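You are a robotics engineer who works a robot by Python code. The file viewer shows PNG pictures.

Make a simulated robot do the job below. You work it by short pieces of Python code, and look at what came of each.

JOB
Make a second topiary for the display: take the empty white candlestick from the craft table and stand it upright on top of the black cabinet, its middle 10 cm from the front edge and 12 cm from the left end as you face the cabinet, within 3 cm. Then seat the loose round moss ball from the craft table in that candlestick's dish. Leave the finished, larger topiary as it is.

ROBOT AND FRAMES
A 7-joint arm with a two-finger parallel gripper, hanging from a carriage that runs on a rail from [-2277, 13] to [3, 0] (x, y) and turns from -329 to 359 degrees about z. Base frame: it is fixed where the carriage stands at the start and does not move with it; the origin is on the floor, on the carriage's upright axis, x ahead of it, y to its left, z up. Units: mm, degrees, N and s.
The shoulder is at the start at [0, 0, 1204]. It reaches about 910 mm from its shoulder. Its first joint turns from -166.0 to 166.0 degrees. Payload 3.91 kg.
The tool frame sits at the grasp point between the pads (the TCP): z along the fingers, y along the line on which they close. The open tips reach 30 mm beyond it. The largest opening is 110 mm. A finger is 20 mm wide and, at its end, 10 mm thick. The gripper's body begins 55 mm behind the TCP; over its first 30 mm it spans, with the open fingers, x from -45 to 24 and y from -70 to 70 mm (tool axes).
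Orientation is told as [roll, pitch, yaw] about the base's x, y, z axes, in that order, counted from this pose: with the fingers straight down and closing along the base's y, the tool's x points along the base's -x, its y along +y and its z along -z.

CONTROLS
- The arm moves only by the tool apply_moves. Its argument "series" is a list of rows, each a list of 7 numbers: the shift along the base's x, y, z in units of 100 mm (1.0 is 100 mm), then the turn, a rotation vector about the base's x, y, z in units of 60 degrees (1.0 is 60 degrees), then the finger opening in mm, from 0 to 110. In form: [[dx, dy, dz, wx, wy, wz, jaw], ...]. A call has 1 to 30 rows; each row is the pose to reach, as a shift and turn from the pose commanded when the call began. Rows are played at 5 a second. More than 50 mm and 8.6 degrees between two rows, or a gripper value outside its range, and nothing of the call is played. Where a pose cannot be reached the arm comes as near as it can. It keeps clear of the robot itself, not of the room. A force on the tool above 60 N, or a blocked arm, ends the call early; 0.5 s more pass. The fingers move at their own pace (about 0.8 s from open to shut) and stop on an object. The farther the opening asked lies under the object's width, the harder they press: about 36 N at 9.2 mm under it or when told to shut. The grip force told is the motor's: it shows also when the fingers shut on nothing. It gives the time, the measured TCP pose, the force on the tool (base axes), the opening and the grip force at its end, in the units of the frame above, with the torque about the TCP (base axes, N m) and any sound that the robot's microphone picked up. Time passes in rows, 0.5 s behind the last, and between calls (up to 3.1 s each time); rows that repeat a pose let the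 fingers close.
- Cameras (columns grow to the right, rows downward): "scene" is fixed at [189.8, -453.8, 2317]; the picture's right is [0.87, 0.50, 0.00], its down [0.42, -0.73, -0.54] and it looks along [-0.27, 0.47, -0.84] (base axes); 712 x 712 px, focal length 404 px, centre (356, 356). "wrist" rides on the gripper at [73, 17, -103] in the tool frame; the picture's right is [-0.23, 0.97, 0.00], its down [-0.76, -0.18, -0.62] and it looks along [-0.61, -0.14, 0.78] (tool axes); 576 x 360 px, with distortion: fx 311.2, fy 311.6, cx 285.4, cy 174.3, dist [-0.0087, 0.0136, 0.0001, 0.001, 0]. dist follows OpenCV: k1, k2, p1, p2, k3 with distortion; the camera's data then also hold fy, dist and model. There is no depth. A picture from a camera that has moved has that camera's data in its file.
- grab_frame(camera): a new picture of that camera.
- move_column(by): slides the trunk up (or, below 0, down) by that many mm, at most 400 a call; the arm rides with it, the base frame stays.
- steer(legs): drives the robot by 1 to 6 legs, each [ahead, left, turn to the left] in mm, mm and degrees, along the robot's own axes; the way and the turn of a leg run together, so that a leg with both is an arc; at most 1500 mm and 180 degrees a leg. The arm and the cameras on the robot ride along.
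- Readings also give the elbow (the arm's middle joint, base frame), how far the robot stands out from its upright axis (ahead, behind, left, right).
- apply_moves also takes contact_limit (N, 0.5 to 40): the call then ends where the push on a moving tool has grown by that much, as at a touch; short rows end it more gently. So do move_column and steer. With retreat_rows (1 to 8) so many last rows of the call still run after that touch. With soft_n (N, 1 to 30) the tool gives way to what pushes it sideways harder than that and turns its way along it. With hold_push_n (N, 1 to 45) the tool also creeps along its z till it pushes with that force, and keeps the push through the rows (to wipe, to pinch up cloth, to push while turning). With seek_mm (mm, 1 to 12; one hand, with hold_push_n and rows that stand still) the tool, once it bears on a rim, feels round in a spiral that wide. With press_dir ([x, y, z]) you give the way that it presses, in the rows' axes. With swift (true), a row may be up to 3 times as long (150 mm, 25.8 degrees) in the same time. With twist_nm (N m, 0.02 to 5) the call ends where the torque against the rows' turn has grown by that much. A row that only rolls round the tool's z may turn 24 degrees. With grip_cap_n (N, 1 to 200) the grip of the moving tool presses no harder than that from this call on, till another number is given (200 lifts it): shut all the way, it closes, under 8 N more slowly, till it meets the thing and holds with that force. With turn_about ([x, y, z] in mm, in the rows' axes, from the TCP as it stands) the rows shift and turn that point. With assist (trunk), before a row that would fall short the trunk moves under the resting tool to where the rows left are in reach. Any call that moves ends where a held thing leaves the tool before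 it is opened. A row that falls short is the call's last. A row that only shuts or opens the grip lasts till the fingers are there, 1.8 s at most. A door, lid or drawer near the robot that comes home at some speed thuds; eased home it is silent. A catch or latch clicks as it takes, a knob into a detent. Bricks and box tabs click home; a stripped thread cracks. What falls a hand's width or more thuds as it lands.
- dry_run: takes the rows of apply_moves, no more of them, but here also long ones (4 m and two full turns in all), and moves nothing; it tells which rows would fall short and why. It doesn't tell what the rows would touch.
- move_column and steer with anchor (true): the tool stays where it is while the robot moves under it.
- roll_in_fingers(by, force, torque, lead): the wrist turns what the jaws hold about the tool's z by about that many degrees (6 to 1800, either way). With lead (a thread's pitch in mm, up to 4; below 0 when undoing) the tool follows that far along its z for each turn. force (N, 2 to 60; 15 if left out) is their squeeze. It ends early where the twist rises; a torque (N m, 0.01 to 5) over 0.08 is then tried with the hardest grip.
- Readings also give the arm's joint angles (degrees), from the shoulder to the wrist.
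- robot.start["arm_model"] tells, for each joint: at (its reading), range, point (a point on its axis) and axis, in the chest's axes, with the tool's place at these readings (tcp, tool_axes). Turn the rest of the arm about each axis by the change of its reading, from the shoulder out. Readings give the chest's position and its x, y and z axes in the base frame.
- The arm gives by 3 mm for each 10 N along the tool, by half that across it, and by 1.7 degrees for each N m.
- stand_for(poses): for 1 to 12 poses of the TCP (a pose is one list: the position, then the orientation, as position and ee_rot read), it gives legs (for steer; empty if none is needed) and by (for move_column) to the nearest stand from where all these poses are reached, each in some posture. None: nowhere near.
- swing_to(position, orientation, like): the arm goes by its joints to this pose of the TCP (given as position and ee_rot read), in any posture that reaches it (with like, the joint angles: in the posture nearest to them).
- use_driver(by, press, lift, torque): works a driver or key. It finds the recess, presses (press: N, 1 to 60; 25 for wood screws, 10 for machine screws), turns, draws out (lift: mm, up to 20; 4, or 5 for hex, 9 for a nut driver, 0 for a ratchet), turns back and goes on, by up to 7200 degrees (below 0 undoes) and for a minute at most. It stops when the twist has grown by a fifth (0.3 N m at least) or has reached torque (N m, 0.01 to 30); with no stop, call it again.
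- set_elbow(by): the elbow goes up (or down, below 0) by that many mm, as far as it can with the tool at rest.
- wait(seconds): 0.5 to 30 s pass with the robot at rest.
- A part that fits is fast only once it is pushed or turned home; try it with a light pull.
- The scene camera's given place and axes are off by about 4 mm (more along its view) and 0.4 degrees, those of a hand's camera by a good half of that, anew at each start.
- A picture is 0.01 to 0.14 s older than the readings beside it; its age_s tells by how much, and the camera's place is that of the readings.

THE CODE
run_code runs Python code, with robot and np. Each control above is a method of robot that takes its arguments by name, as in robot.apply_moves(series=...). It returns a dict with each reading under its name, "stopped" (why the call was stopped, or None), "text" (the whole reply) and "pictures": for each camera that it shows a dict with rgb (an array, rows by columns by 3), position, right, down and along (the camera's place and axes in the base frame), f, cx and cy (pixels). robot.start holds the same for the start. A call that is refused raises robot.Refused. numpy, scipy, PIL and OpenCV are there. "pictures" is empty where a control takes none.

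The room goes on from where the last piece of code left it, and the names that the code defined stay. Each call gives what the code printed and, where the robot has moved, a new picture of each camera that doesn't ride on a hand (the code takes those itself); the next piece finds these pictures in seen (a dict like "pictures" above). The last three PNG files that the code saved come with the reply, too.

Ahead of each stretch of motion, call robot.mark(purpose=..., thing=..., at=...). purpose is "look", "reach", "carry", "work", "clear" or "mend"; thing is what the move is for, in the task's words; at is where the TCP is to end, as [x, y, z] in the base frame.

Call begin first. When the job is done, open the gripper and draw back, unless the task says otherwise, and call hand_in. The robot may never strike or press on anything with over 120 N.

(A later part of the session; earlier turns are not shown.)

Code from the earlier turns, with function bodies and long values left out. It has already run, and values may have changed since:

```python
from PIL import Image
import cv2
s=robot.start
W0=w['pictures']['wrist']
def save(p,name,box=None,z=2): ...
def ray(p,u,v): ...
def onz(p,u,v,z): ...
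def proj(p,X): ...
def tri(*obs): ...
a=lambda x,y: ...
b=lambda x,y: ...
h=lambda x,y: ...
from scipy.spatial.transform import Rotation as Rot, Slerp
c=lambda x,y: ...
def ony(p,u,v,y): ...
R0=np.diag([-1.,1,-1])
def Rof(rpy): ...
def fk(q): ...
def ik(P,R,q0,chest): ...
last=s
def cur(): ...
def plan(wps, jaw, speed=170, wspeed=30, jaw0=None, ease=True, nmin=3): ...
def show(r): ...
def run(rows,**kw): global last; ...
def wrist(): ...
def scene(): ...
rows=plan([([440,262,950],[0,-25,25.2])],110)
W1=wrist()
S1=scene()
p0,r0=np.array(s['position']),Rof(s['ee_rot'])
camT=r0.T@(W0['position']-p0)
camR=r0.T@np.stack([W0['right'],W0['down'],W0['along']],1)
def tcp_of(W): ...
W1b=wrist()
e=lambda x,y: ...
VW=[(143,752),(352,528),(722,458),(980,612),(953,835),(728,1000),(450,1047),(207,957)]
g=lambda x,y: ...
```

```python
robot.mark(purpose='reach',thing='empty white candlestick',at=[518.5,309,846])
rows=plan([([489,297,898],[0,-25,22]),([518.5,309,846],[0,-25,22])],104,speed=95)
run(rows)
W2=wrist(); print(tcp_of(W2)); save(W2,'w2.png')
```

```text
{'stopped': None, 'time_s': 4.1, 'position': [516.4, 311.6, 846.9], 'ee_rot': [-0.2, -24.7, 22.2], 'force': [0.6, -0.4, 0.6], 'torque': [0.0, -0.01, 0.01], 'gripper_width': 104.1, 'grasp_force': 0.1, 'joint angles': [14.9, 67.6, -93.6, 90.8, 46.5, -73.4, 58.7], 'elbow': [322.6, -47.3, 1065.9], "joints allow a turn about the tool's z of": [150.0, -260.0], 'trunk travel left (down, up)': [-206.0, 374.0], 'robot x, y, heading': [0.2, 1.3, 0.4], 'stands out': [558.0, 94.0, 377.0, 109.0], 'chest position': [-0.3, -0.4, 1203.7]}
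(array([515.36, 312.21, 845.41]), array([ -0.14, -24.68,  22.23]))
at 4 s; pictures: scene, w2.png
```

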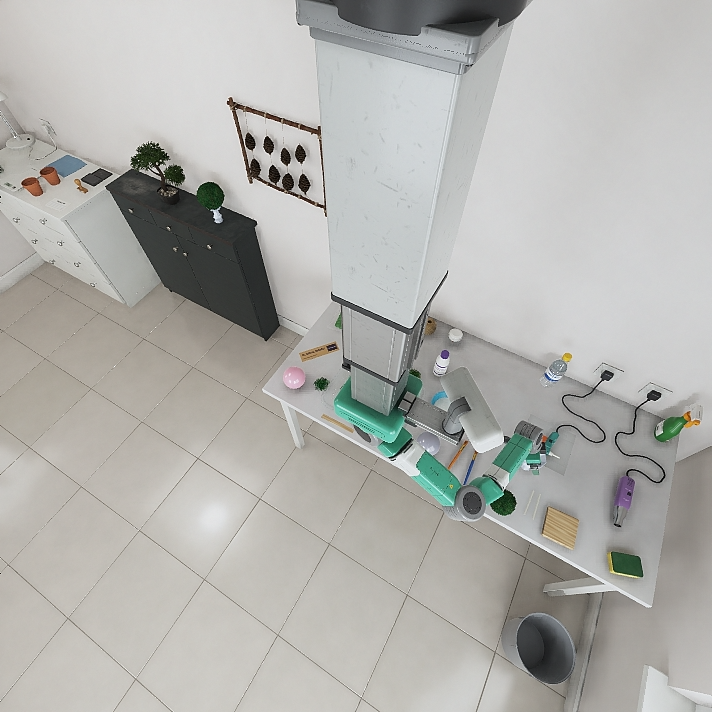

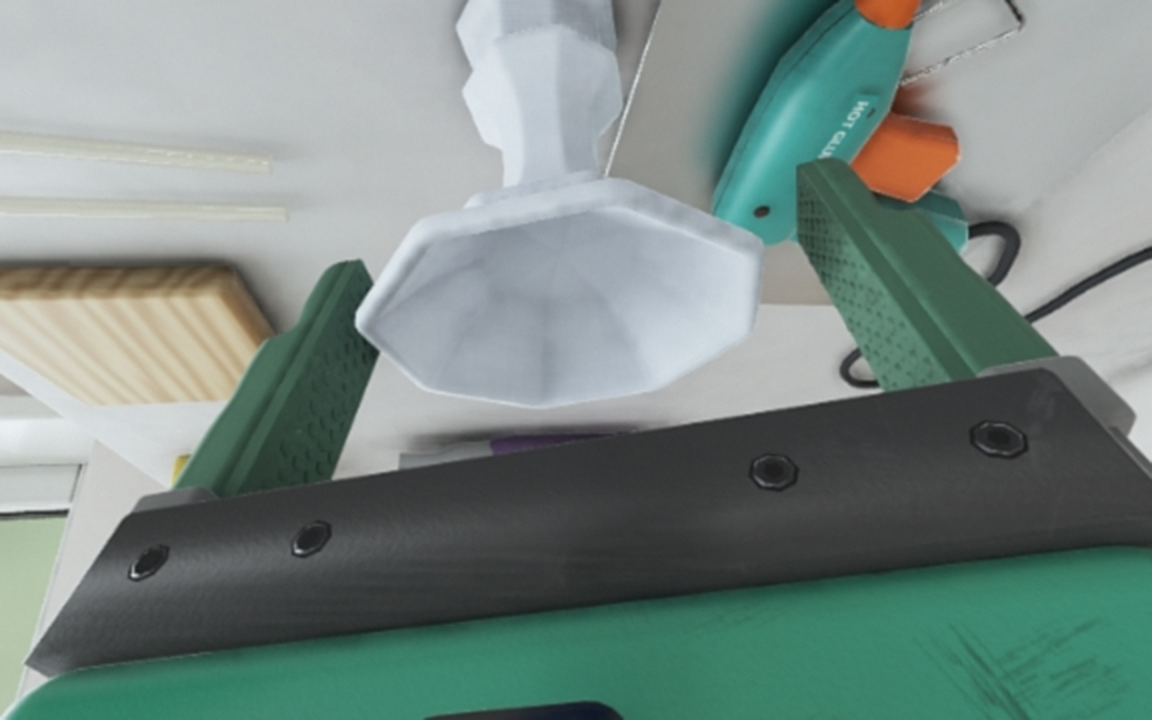

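```python
VW2=[(355,322),(420,232),(612,190),(764,245),(753,335),(655,391),(535,408),(422,390)]
for q1,q2 in zip(VW,VW2): print(tri((W1,*e(*q1)),(W2,*h(*q2))))
for z in (840,845,850):
    P=np.array([onz(W2,*h(*q),z) for q in VW2]); m=P.mean(0)
    print(z,m,np.linalg.norm(P-m,axis=1),np.degrees(np.arctan2(*(P-m)[:,1::-1].T))%45)
p,rp=tcp_of(W2);R=Rof(rp)
im=cv2.resize(W2['rgb'],None,fx=2,fy=2,interpolation=cv2.INTER_CUBIC)
for sy in(-1,1):
    pts=np.array([[10,sy*52,30],[-10,sy*52,30],[-10,sy*52,0],[10,sy*52,0]])
    uv=(proj(W2,p+pts@R.T)+.5)*2; print(uv)
    cv2.polylines(im,[uv.round().astype(np.int32)],True,(255,0,0),1)
save(im,'w2.png',z=1)
```

```text
(array([522.5, 267.8, 844.3]), [0.5, 0.5])
(array([490.6, 281.4, 845.8]), [0.0, 0.0])
(array([472.9, 308.4, 851.7]), [0.4, 0.4])
(array([497.1, 346.6, 840.8]), [0.8, 0.8])
(array([523. , 355. , 846.3]), [0.9, 0.9])
(array([552.5, 340.5, 847.2]), [1.0, 1.0])
(array([564.7, 310.3, 846.7]), [1.3, 1.3])
(array([552.8, 279.9, 845.7]), [0.3, 0.3])
840 [532.12 312.92 840.  ] [46.59 46.71 47.   47.65 47.97 48.36 46.99 47.1 ] [41.46 43.06  0.41  0.24 42.41 42.18 43.18 44.26]
845 [523.35 310.96 845.  ] [43.27 43.38 43.65 44.26 44.55 44.92 43.65 43.74] [41.46 43.06  0.41  0.24 42.41 42.18 43.18 44.26]
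850 [514.57 309.   850.  ] [39.95 40.06 40.31 40.87 41.13 41.47 40.3  40.39] [41.46 43.06  0.41  0.24 42.41 42.18 43.18 44.26]
[[361.78 248.85]
 [394.51 314.  ]
 [365.09 390.74]
 [323.59 320.9 ]]
[[797.86 153.31]
 [798.57 232.71]
 [840.95 303.37]
 [844.61 215.08]]
at 4 s; pictures: w2.png
```

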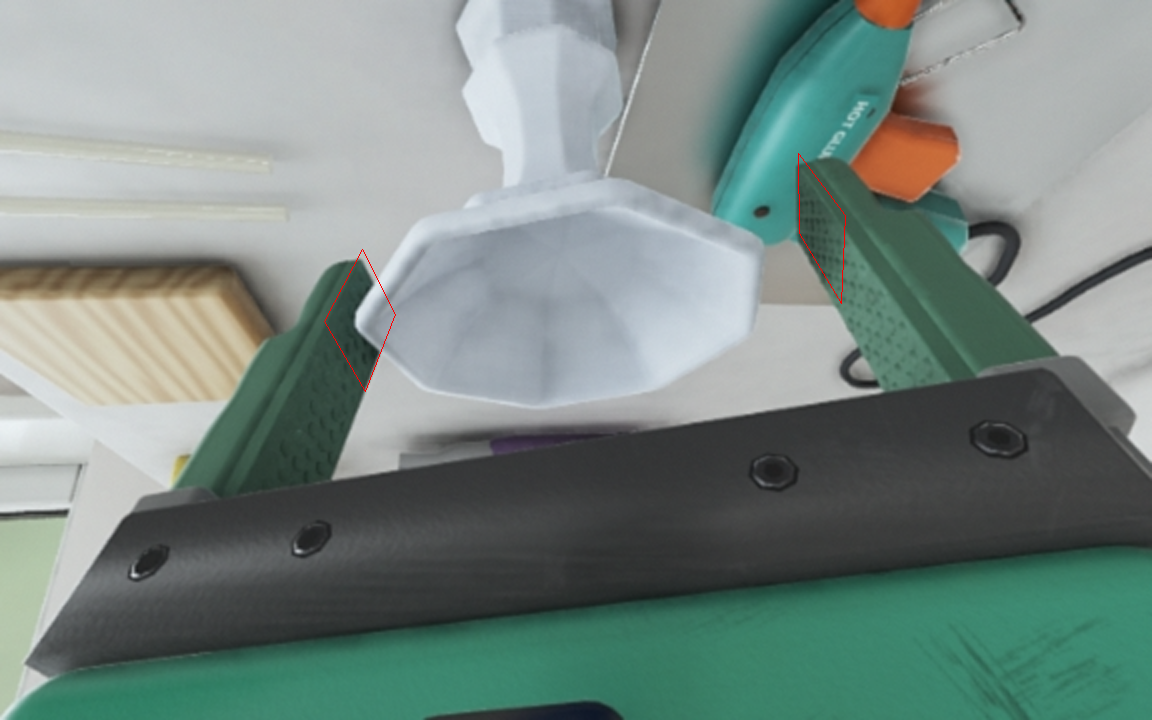

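```python
cmdP=np.array([515.3,311.5,846.5]); cmdR=Rof([0,-24.9,22.0])
def cur(): return cmdP.copy(),cmdR.copy()
def run(rows,**kw):
    global last,cmdP,cmdR
    last=robot.apply_moves(series=rows,**kw); show(last)
    if last['stopped'] is None:
        cmdP=cmdP+100*np.array(rows[-1][:3]); cmdR=Rot.from_rotvec(np.radians(60*np.array(rows[-1][3:6]))).as_matrix()@cmdR
    else:
        cmdP=np.array(last['position'],float); cmdR=Rof(last['ee_rot'])
    print('cmd',cmdP)
    return last
robot.mark(purpose='reach',thing='empty white candlestick',at=[521,311,843])
d=[0.055,-0.010,-0.03,0,0,-0.012]
run([d+[94],d+[0],d+[0]],grip_cap_n=22)
W3=wrist(); print(tcp_of(W3)); save(W3,'w3.png')
```

```text
{'stopped': None, 'time_s': 5.6, 'position': [521.6, 311.0, 843.6], 'ee_rot': [-0.2, -24.7, 21.6], 'force': [-0.8, 0.9, 0.6], 'mean force': [-0.1, -0.09, 0.59], 'torque': [-0.01, -0.02, 0.0], 'gripper_width': 79.7, 'grasp_force': 21.7, 'joint angles': [14.5, 67.4, -93.4, 89.4, 46.4, -73.1, 58.5], 'elbow': [327.9, -43.5, 1064.3], "joints allow a turn about the tool's z of": [150.0, -260.0], 'trunk travel left (down, up)': [-206.0, 374.0], 'robot x, y, heading': [0.2, 1.3, 0.4], 'stands out': [559.0, 94.0, 365.0, 108.0], 'chest position': [-0.2, -0.4, 1203.7]}
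cmd [520.8 310.5 843.5]
(array([521.47, 312.2 , 842.55]), array([ -0.33, -24.63,  21.66]))
at 6 s; pictures: scene, w3.png
```

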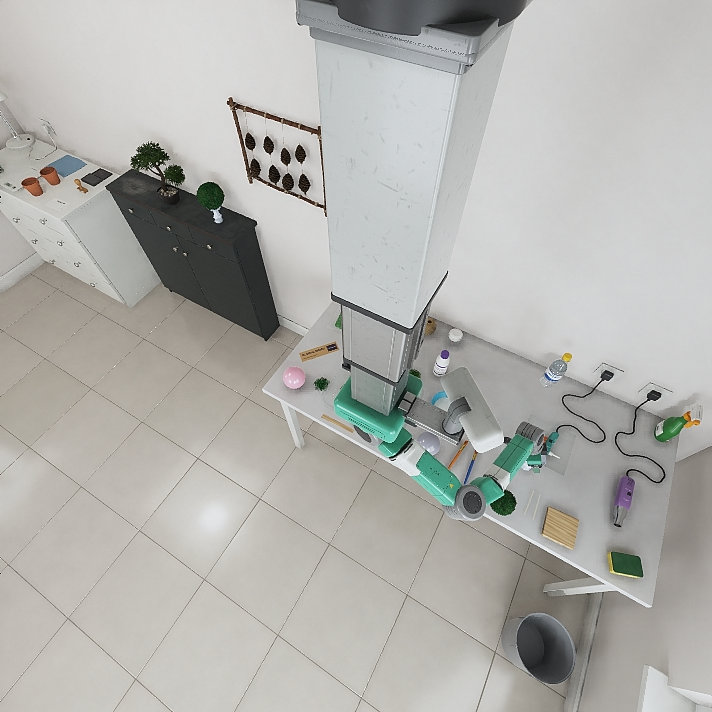

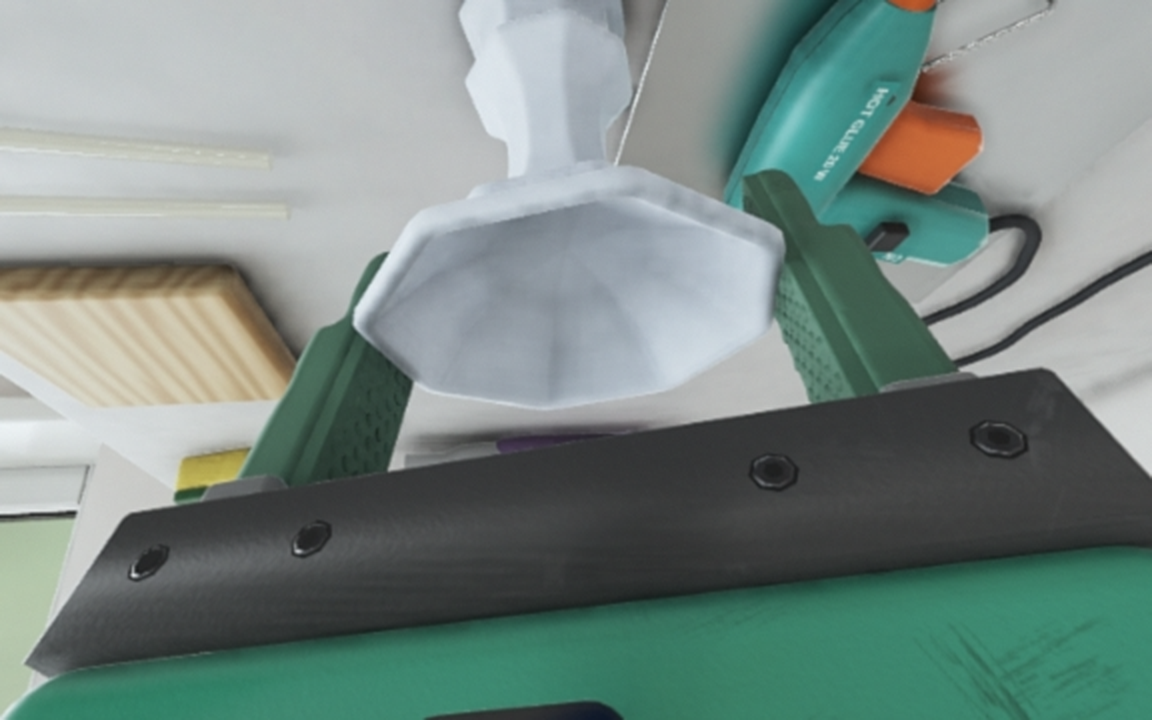

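```python
rows=plan([([517,310,920],[0,-24.9,22]),([420,375,1060],[0,-24.9,48]),([240,440,1090],[0,-24.9,78])],0,speed=170,wspeed=28)
d=robot.dry_run(series=rows); print(len(rows),d['text'])
q=np.array(last['joint angles'])
for r in rows:
    q,er,el=ik(cmdP+100*np.array(r[:3]),Rot.from_rotvec(np.radians(60*np.array(r[3:6]))).as_matrix()@cmdR,q,np.array([0,0,1204]))
    print(cmdP+100*np.array(r[:3]),q.round(0),el.round(0))
```

```text
14 every row is in reach
[520.6  310.25 860.05] [ 15.  68. -92.  91.  47. -74.  59.] [ 329.  -48. 1072.]
[519.65 310.06 884.14] [ 15.  70. -91.  93.  49. -76.  59.] [ 332.  -51. 1083.]
[517.63 310.   912.88] [ 15.  72. -89.  95.  51. -79.  59.] [ 337.  -54. 1096.]
[511.95 312.68 944.73] [ 16.  75. -87.  97.  55. -80.  55.] [ 341.  -58. 1112.]
[496.29 324.02 981.32] [ 15.  77. -84. 100.  59. -82.  52.] [ 345.  -56. 1129.]
[ 471.94  341.96 1017.55] [ 14.  80. -82. 103.  63. -84.  49.] [ 350.  -48. 1147.]
[ 442.64  361.91 1046.7 ] [ 12.  82. -79. 105.  66. -86.  47.] [ 353.  -35. 1162.]
[ 413.07  378.46 1062.57] [ 10.  83. -78. 107.  69. -86.  45.] [ 355.  -24. 1169.]
[ 381.37  392.63 1072.41] [  8.  84. -77. 109.  71. -86.  43.] [ 356.  -14. 1173.]
[ 347.4   405.75 1080.13] [  6.  84. -76. 112.  73. -86.  41.] [ 357.   -1. 1177.]
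[ 313.67  417.42 1085.44] [  4.  85. -76. 114.  74. -87.  41.] [ 357.   12. 1180.]
[ 282.85  427.27 1088.47] [  2.  85. -75. 116.  75. -87.  40.] [ 356.   27. 1181.]
[ 257.49  434.92 1089.75] [ -1.  85. -75. 117.  76. -86.  40.] [ 355.   39. 1183.]
[ 240.  440. 1090.] [ -2.  85. -75. 118.  76. -86.  40.] [ 354.   49. 1183.]
at 6 s; pictures: scene
```

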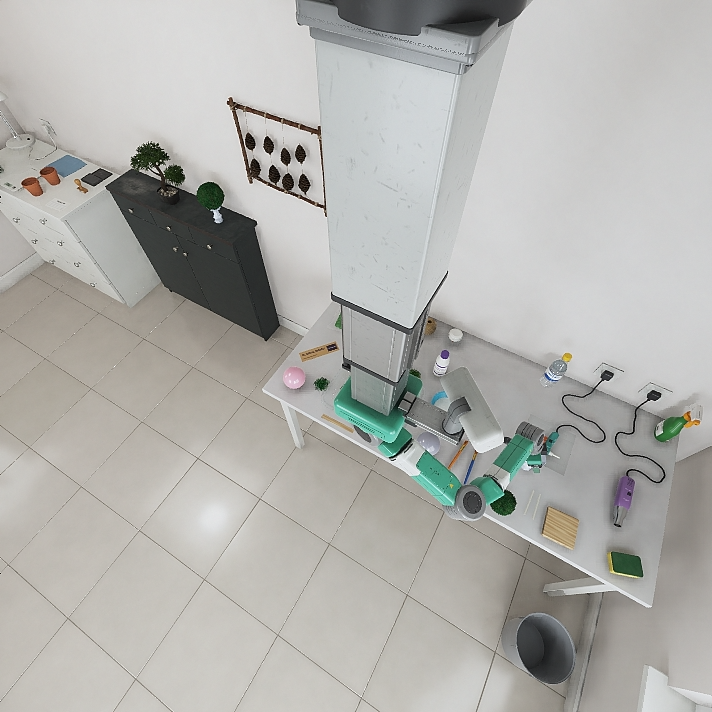

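```python
rows=plan([([517,310,925],[0,-24.9,22]),([420,375,1095],[0,-24.9,48]),([240,430,1145],[0,-24.9,80])],0,speed=170,wspeed=28)
d=robot.dry_run(series=rows); print(len(rows),d['text'])
robot.mark(purpose='carry',thing='empty white candlestick',at=[-1955,710,985])
if 'every row is in reach' in d['text']:
    run(rows)
    W4=wrist(); print(tcp_of(W4)); save(W4,'w4.png'); S4=scene()
```

```text
15 every row is in reach
{'stopped': 'stopped in row 6: the held thing left the tool; the commanded pose is now the measured one', 'time_s': 7.3, 'position': [490.8, 328.4, 1003.5], 'ee_rot': [0.1, -24.9, 32.5], 'force': [0.5, -0.3, 0.1], 'torque': [0.0, 0.03, 0.0], 'gripper_width': 57.0, 'grasp_force': 0.1, 'joint angles': [14.8, 79.8, -83.2, 100.6, 61.5, -83.1, 51.9], 'elbow': [351.2, -55.2, 1146.2], "joints allow a turn about the tool's z of": [220.0, -230.0], 'trunk travel left (down, up)': [-206.0, 374.0], 'robot x, y, heading': [0.2, 1.3, 0.4], 'stands out': [529.0, 94.0, 375.0, 114.0], 'chest position': [-0.2, -0.4, 1204.0], 'stopped in row 6': 'the held thing left the tool; the commanded pose is now the measured one'}
cmd [ 490.8  328.4 1003.5]
(array([ 490.51,  329.19, 1001.35]), array([ -0.32, -24.95,  32.59]))
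at 8 s; pictures: scene, w4.png
```

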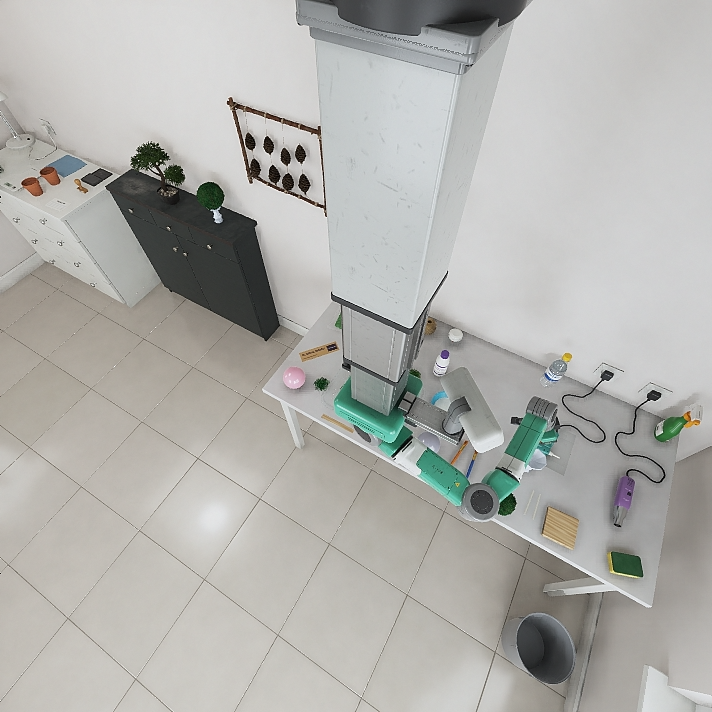

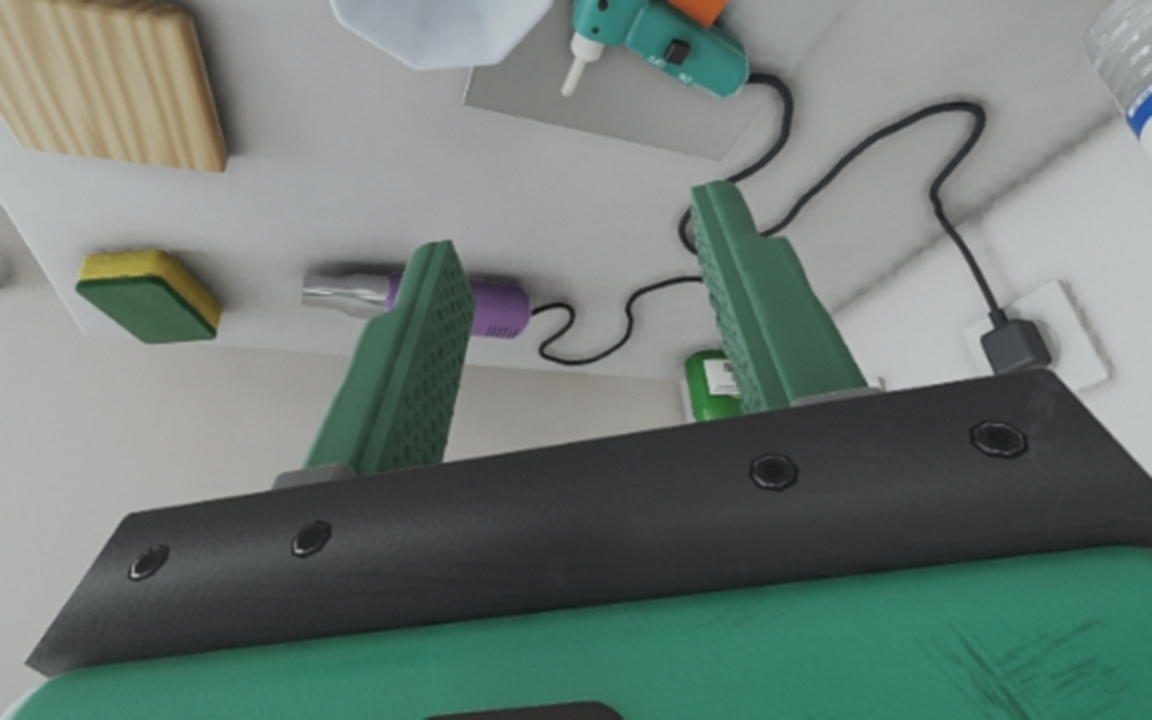

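```python
print(last['text'])
W4=wrist(); S4=scene(); print(tcp_of(W4))
save(S4,'s4.png',(480,420,580,530),10); save(W4,'w4.png',(130,0,400,100),4)
for z in (840,846,850):
    print(z,[onz(W4,*h(*q),z) for q in [(335,20),(413,70),(497,64),(552,5)]])
```

```text
time_s: 7.3
position: [490.8, 328.4, 1003.5]
ee_rot: [0.1, -24.9, 32.5]
force: [0.5, -0.3, 0.1]
torque: [0.0, 0.03, 0.0]
gripper_width: 57.0
grasp_force: 0.1
joint angles: [14.8, 79.8, -83.2, 100.6, 61.5, -83.1, 51.9]
elbow: [351.2, -55.2, 1146.2]
joints allow a turn about the tool's z of: [220.0, -230.0]
trunk travel left (down, up): [-206.0, 374.0]
robot x, y, heading: [0.2, 1.3, 0.4]
stands out: [529.0, 94.0, 375.0, 114.0]
chest position: [-0.2, -0.4, 1204.0]
chest axes: [[1.0, 0.0, 0.0], [0.0, 1.0, 0.0], [0.0, 0.0, 1.0]]
stopped in row 6: the held thing left the tool; the commanded pose is now the measured one
(array([ 490.48,  329.18, 1001.69]), array([ -0.3 , -24.92,  32.57]))
840 [array([557.86, 272.2 , 840.  ]), array([571.92, 303.1 , 840.  ]), array([559.45, 335.73, 840.  ]), array([528.25, 349.4 , 840.  ])]
846 [array([553.41, 272.51, 846.  ]), array([567.09, 302.59, 846.  ]), array([554.95, 334.35, 846.  ]), array([524.59, 347.66, 846.  ])]
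850 [array([550.44, 272.72, 850.  ]), array([563.88, 302.25, 850.  ]), array([551.96, 333.43, 850.  ]), array([522.15, 346.5 , 850.  ])]
at 9 s; pictures: s4.png, w4.png
```

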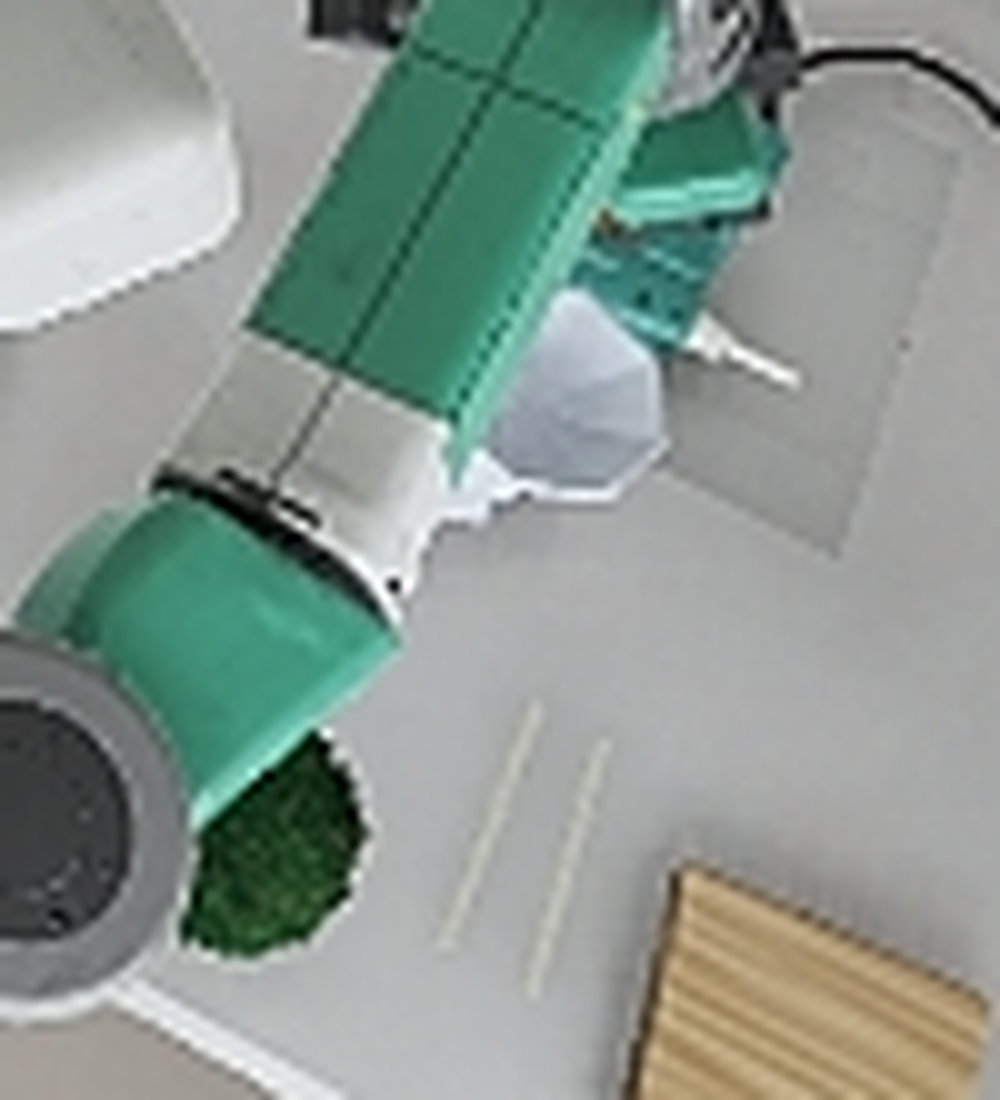

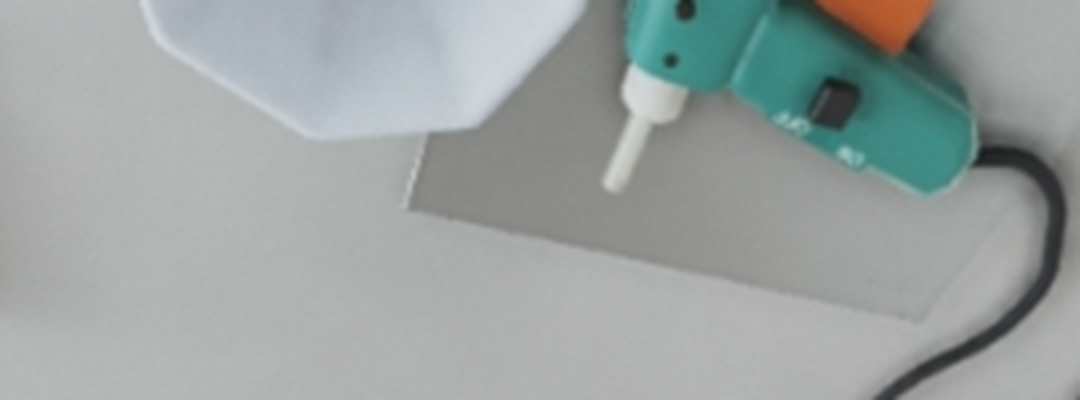

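```python
def stretch(p,box,z,name,lo=150,hi=235):
    im=np.array(Image.fromarray(p['rgb']).crop(box).resize(((box[2]-box[0])*z,(box[3]-box[1])*z),Image.BICUBIC)).astype(float)
    Image.fromarray(np.clip((im-lo)/(hi-lo)*255,0,255).astype(np.uint8)).save(name)
stretch(W2,(165,0,395,210),5,'w2.png',120,225)
stretch(W3,(165,0,405,210),5,'w3.png',120,225)
```

```text
at 9 s; pictures: w2.png, w3.png
```

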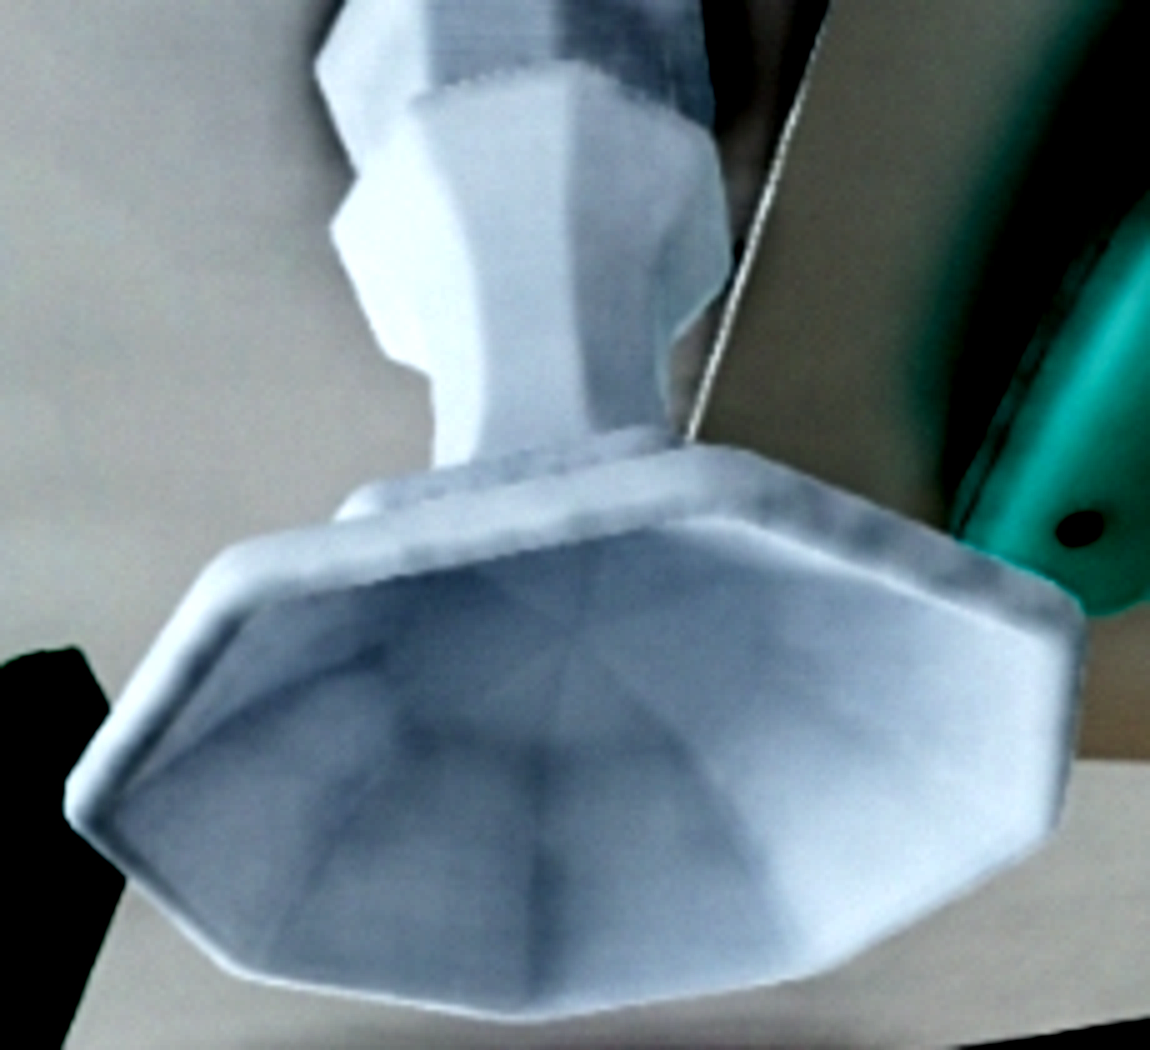

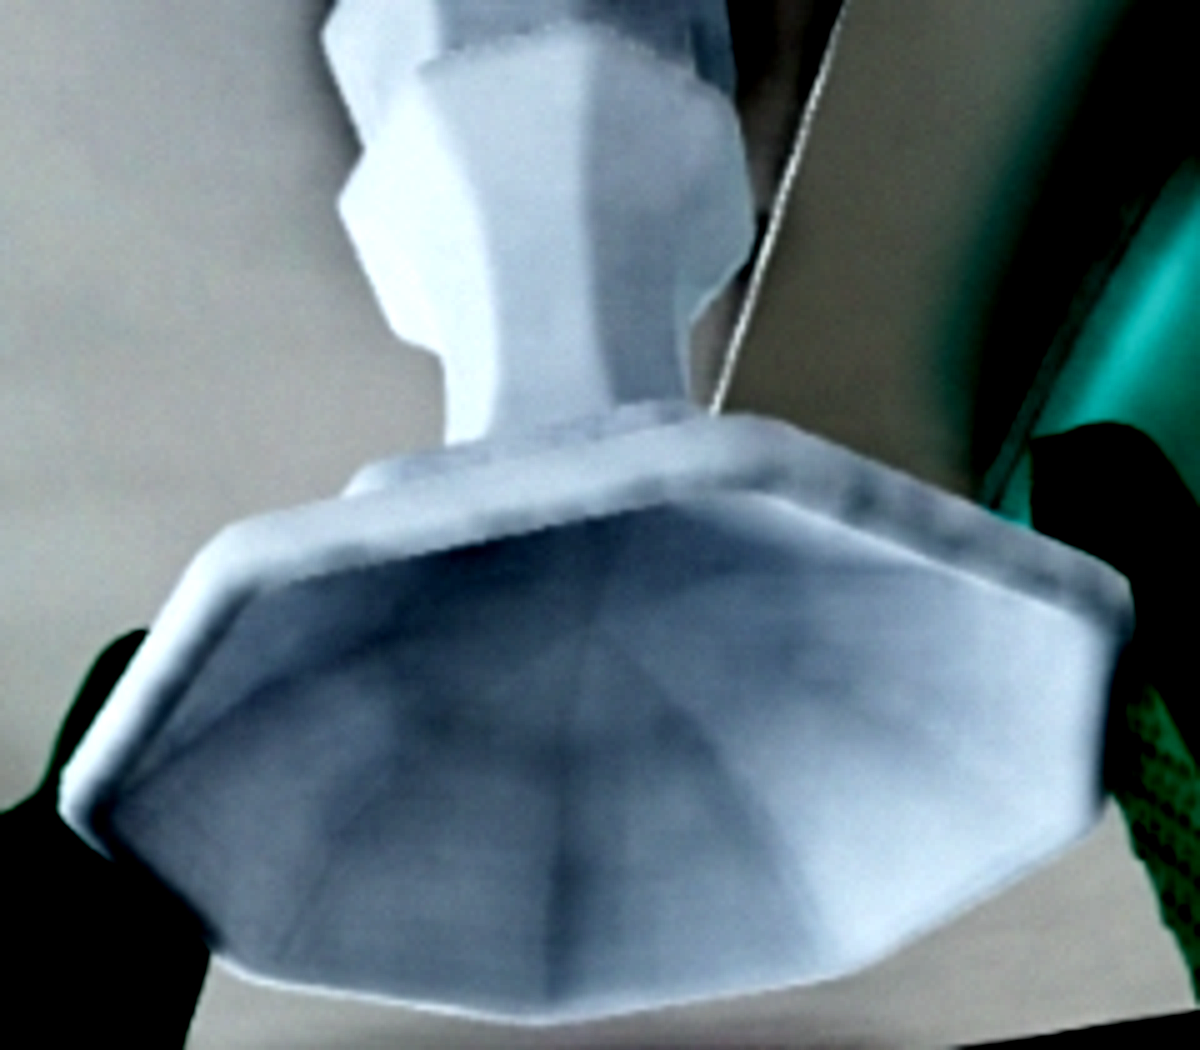

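```python
k=lambda x,y:(165+x/5-.5,y/5-.5)
C=np.array([522,311.])
def prof(p,uv,az):
    o,d=ray(p,*uv); n=np.array([-np.sin(np.radians(az)),np.cos(np.radians(az)),0])
    X=o+d*((np.r_[C,0]-o)@n)/(d@n); return round(np.linalg.norm(X[:2]-C),1),round(X[2],1)
def sil(p,uv):
    o,d=ray(p,*uv); t=((C-o[:2])@d[:2])/(d[:2]@d[:2]); X=o+d*t; return round(np.linalg.norm(X[:2]-C),1),round(X[2],1)
print('foot L',prof(W2,k(316,65),-91),'knob L',prof(W2,k(330,228),-91),'knob R',prof(W2,k(730,272),89),prof(W2,k(712,135),134),'rim L',prof(W2,k(66,800),-91))
for q in [(432,380),(437,440),(665,370),(668,425),(570,630)]: print(q,sil(W2,k(*q)))
for q in [(412,105),(445,180),(475,260),(486,350),(482,440),(362,490),(228,555),(245,615),(425,10),(425,80)]: print('edge',q,prof(W2,k(*q),-136))
print('knob tri',tri((W1,*e(400,185)),(W2,*k(412,105))),tri((W1,*e(550,158)),(W2,*k(580,62))),tri((W1,*e(300,290)),(W2,*k(330,228))))
print('foot tri',tri((W1,*e(270,148)),(W2,*k(316,65))))
print('stick',tri((W1,*h(421,152)),(W2,*h(288,213)),(W0,*h(888,37))))
```

```text
foot L (np.float64(22.7), np.float64(749.7)) knob L (np.float64(21.4), np.float64(775.5)) knob R (np.float64(21.4), np.float64(776.5)) (np.float64(21.8), np.float64(775.5)) rim L (np.float64(43.1), np.float64(844.2))
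(432, 380) (np.float64(11.7), np.float64(794.1))
(437, 440) (np.float64(11.5), np.float64(802.0))
(665, 370) (np.float64(11.6), np.float64(796.0))
(668, 425) (np.float64(11.1), np.float64(803.1))
(570, 630) (np.float64(0.4), np.float64(825.4))
edge (412, 105) (np.float64(20.1), np.float64(774.3))
edge (445, 180) (np.float64(15.5), np.float64(780.4))
edge (475, 260) (np.float64(11.4), np.float64(787.7))
edge (486, 350) (np.float64(10.7), np.float64(799.1))
edge (482, 440) (np.float64(12.5), np.float64(811.5))
edge (362, 490) (np.float64(29.0), np.float64(828.5))
edge (228, 555) (np.float64(42.5), np.float64(843.1))
edge (245, 615) (np.float64(40.9), np.float64(847.0))
edge (425, 10) (np.float64(17.0), np.float64(756.0))
edge (425, 80) (np.float64(17.7), np.float64(767.9))
knob tri (array([503.5, 296.6, 780. ]), [0.1, 0.1]) (array([496.7, 311.1, 781.4]), [0.2, 0.2]) (array([519.9, 289.5, 777.6]), [0.0, 0.0])
foot tri (array([520. , 288.3, 752.9]), [0.5, 0.5])
stick (array([600.4, 228.6, 753.6]), [1.0, 0.8, 0.3])
at 9 s; pictures: none, as the robot has not moved
```

```python
cmdP=np.array([490.6,328.8,1002.5]); cmdR=Rof([0,-24.9,32.5])
robot.mark(purpose='mend',thing='empty white candlestick',at=[522.5,304,843])
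rows=plan([([497,294,905],[0,-25,21.2]),([522.5,303.5,843],[0,-25,21.2])],106,speed=95)
run(rows,contact_limit=None) if False else run(rows)
W5=wrist(); print(tcp_of(W5)); save(W5,'w5.png')
```

```text
{'stopped': None, 'time_s': 11.6, 'position': [521.7, 304.4, 844.2], 'ee_rot': [-0.1, -24.7, 21.0], 'force': [0.0, 0.0, -0.6], 'torque': [0.02, 0.03, 0.01], 'gripper_width': 106.1, 'grasp_force': 0.0, 'joint angles': [15.4, 67.7, -93.9, 90.1, 46.5, -73.0, 59.0], 'elbow': [326.1, -51.7, 1065.1], "joints allow a turn about the tool's z of": [150.0, -260.0], 'trunk travel left (down, up)': [-206.0, 374.0], 'robot x, y, heading': [0.2, 1.3, 0.4], 'stands out': [564.0, 94.0, 371.0, 114.0], 'chest position': [0.5, 0.4, 1203.8]}
cmd [522.5 303.5 843. ]
(array([522.03, 304.51, 842.76]), array([ -0.24, -24.86,  21.05]))
at 12 s; pictures: scene, w5.png
```

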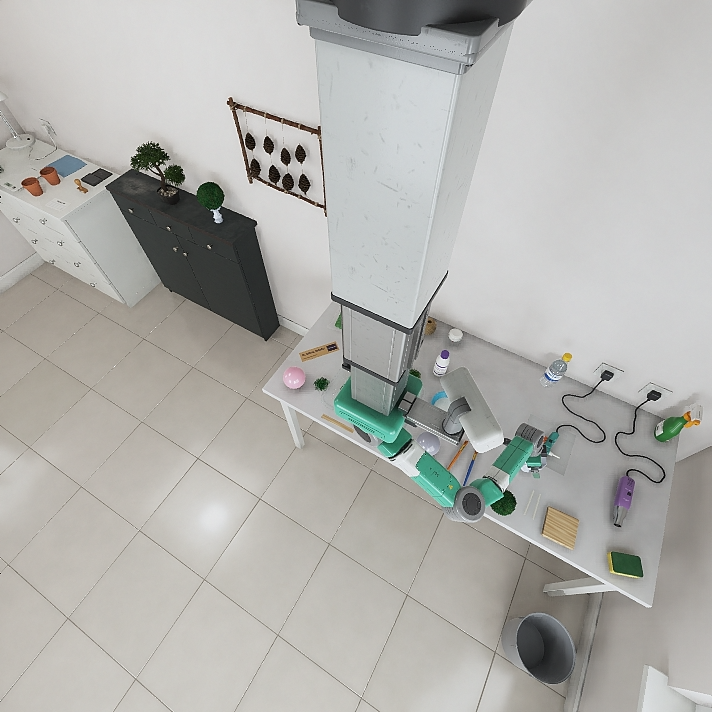

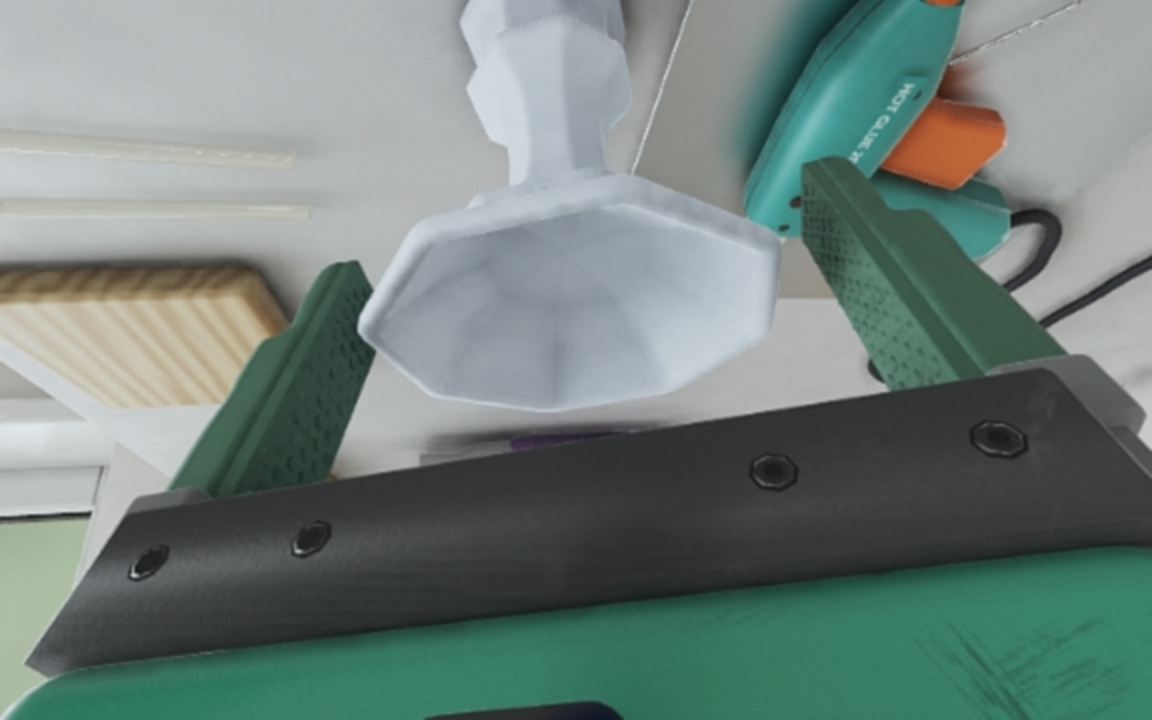

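```python
robot.mark(purpose='mend',thing='empty white candlestick',at=[523.5,304,853])
d=[0.012,0.005,0,0,0,0]
run([d+[0]],grip_cap_n=40)
W6=wrist(); print(tcp_of(W6)); save(W6,'w6.png')
run([[0,0,z,0,0,0,0] for z in (0.02,0.045,0.075,0.10)])
W7=wrist(); print(tcp_of(W7)); save(W7,'w7.png')
```

```text
{'stopped': None, 'time_s': 12.5, 'position': [522.4, 303.5, 843.5], 'ee_rot': [-0.2, -24.7, 21.0], 'force': [-0.8, -0.7, 2.8], 'torque': [-0.01, 0.03, -0.01], 'gripper_width': 79.4, 'grasp_force': 35.5, 'joint angles': [15.2, 67.7, -93.7, 89.7, 46.6, -72.9, 58.7], 'elbow': [325.5, -47.6, 1065.0], "joints allow a turn about the tool's z of": [150.0, -260.0], 'trunk travel left (down, up)': [-206.0, 374.0], 'robot x, y, heading': [0.2, 1.3, 0.4], 'stands out': [561.0, 94.0, 359.0, 113.0], 'chest position': [0.5, 0.4, 1203.8]}
cmd [523.7 304.  843. ]
(array([522.6 , 304.88, 842.62]), array([ -0.23, -24.68,  21.11]))
{'stopped': None, 'time_s': 13.6, 'position': [524.3, 303.4, 853.4], 'ee_rot': [-0.2, -24.7, 21.0], 'force': [0.4, 0.2, -1.0], 'torque': [-0.01, 0.0, 0.02], 'gripper_width': 79.4, 'grasp_force': 35.7, 'joint angles': [15.3, 68.2, -92.9, 90.3, 47.2, -73.8, 58.6], 'elbow': [327.6, -50.6, 1065.5], "joints allow a turn about the tool's z of": [150.0, -250.0], 'trunk travel left (down, up)': [-206.0, 374.0], 'robot x, y, heading': [0.2, 1.3, 0.4], 'stands out': [562.0, 94.0, 359.0, 114.0], 'chest position': [0.4, 0.3, 1203.7]}
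cmd [523.7 304.  853. ]
(array([524.27, 305.46, 851.97]), array([ -0.21, -24.71,  21.02]))
at 14 s; pictures: scene, w6.png, w7.png
```

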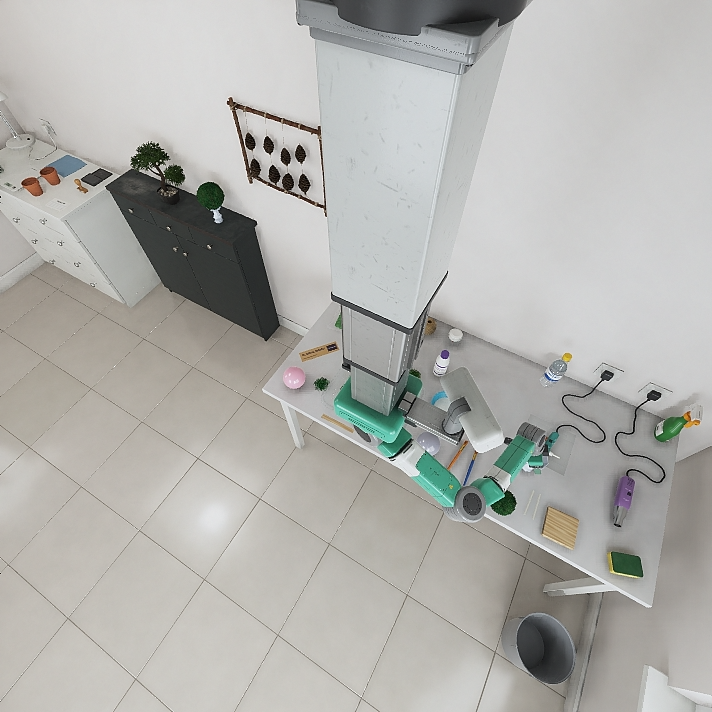

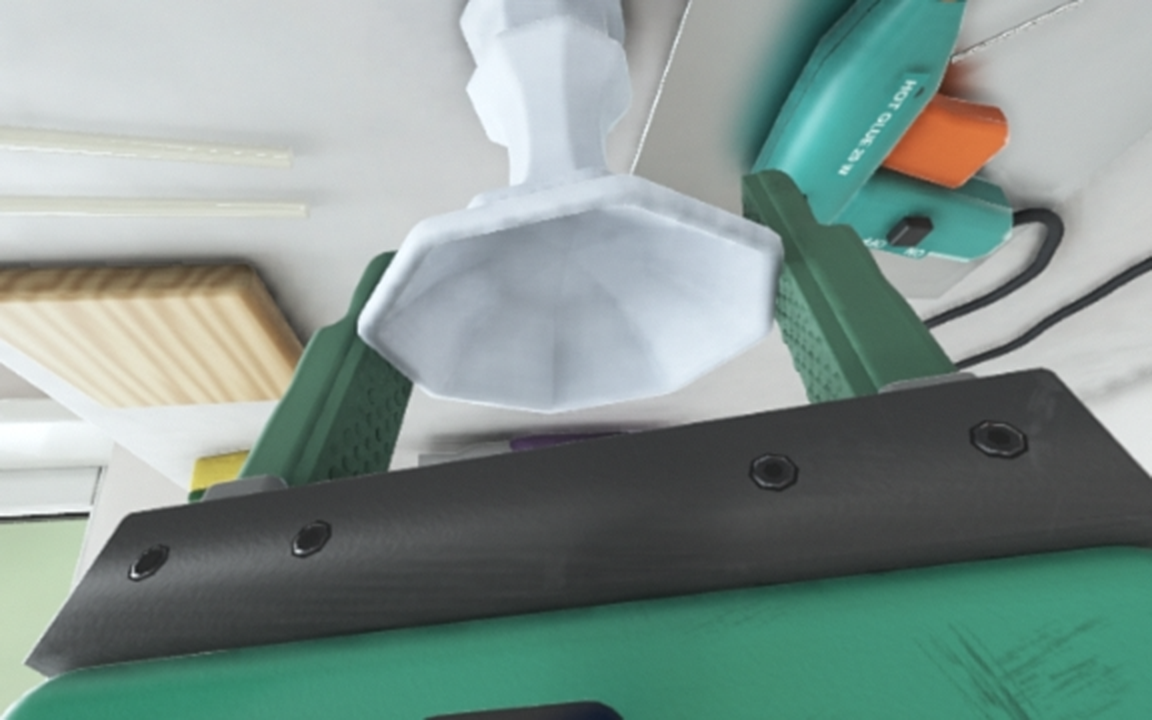

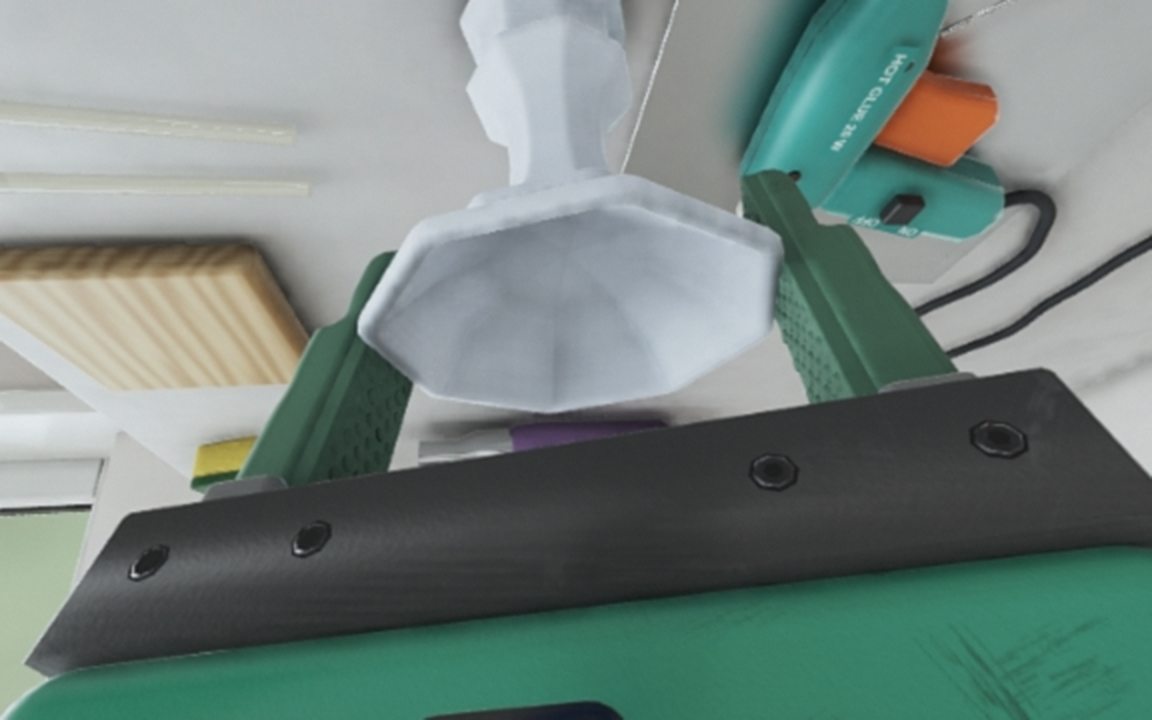

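```python
def shift(A,B,box=(215,100,350,195)):
    f=lambda p:cv2.GaussianBlur(cv2.cvtColor(p['rgb'],cv2.COLOR_RGB2GRAY).astype(np.float32),(0,0),1)[box[1]:box[3],box[0]:box[2]]
    M=np.eye(2,3,dtype=np.float32)
    cc,M=cv2.findTransformECC(f(A),f(B),M,cv2.MOTION_TRANSLATION)
    return cc,M[:,2]
W8=wrist(); cc,sh=shift(W7,W8); print(cc,sh,shift(W6,W7))
rows=plan([([520,305,925],[0,-25,21.2]),([420,375,1095],[0,-25,48]),([240,430,1145],[0,-25,80])],0,speed=110,wspeed=20)
d=robot.dry_run(series=rows); print(len(rows),d['text'])
if np.abs(sh).max()<1 and 'every row is in reach' in d['text']:
    robot.mark(purpose='carry',thing='empty white candlestick',at=[-1955,710,985])
    run(rows)
    W9=wrist(); print(tcp_of(W9)); save(W9,'w9.png'); print(shift(W7,W9))
```

```text
0.9995677631901584 [0.03 0.01] (0.9965708084787623, array([ 0.1 , -0.01], dtype=float32))
22 every row is in reach
{'stopped': None, 'time_s': 18.5, 'position': [239.2, 429.3, 1146.1], 'ee_rot': [0.0, -25.0, 79.9], 'force': [0.1, 0.2, -2.9], 'torque': [0.02, -0.02, -0.02], 'gripper_width': 79.4, 'grasp_force': 36.2, 'joint angles': [-1.8, 89.6, -68.8, 116.8, 83.6, -89.5, 37.7], 'elbow': [353.0, 48.0, 1211.9], "joints allow a turn about the tool's z of": [140.0, -210.0], 'trunk travel left (down, up)': [-206.0, 374.0], 'robot x, y, heading': [0.2, 1.3, 0.4], 'stands out': [423.0, 94.0, 459.0, 94.0], 'chest position': [0.5, 0.3, 1203.6]}
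cmd [ 240.  430. 1145.]
(array([ 238.34,  429.55, 1143.95]), array([ -0.14, -25.03,  80.01]))
Traceback (most recent call last):
  File "code19", line 13, in <module>
    W9=wrist(); print(tcp_of(W9)); save(W9,'w9.png'); print(shift(W7,W9))
                                                            ~~~~~^^^^^^^
  File "code19", line 5, in shift
    cc,M=cv2.findTransformECC(f(A),f(B),M,cv2.MOTION_TRANSLATION)
         ~~~~~~~~~~~~~~~~~~~~^^^^^^^^^^^^^^^^^^^^^^^^^^^^^^^^^^^^
cv2.error: OpenCV(4.12.0) /io/opencv/modules/video/src/ecc.cpp:589: error: (-7:Iterations do not converge) The algorithm stopped before its convergence. The correlation is going to be minimized. Images may be uncorrelated or non-overlapped in function 'findTransformECC'
at 19 s; pictures: scene, w9.png
```

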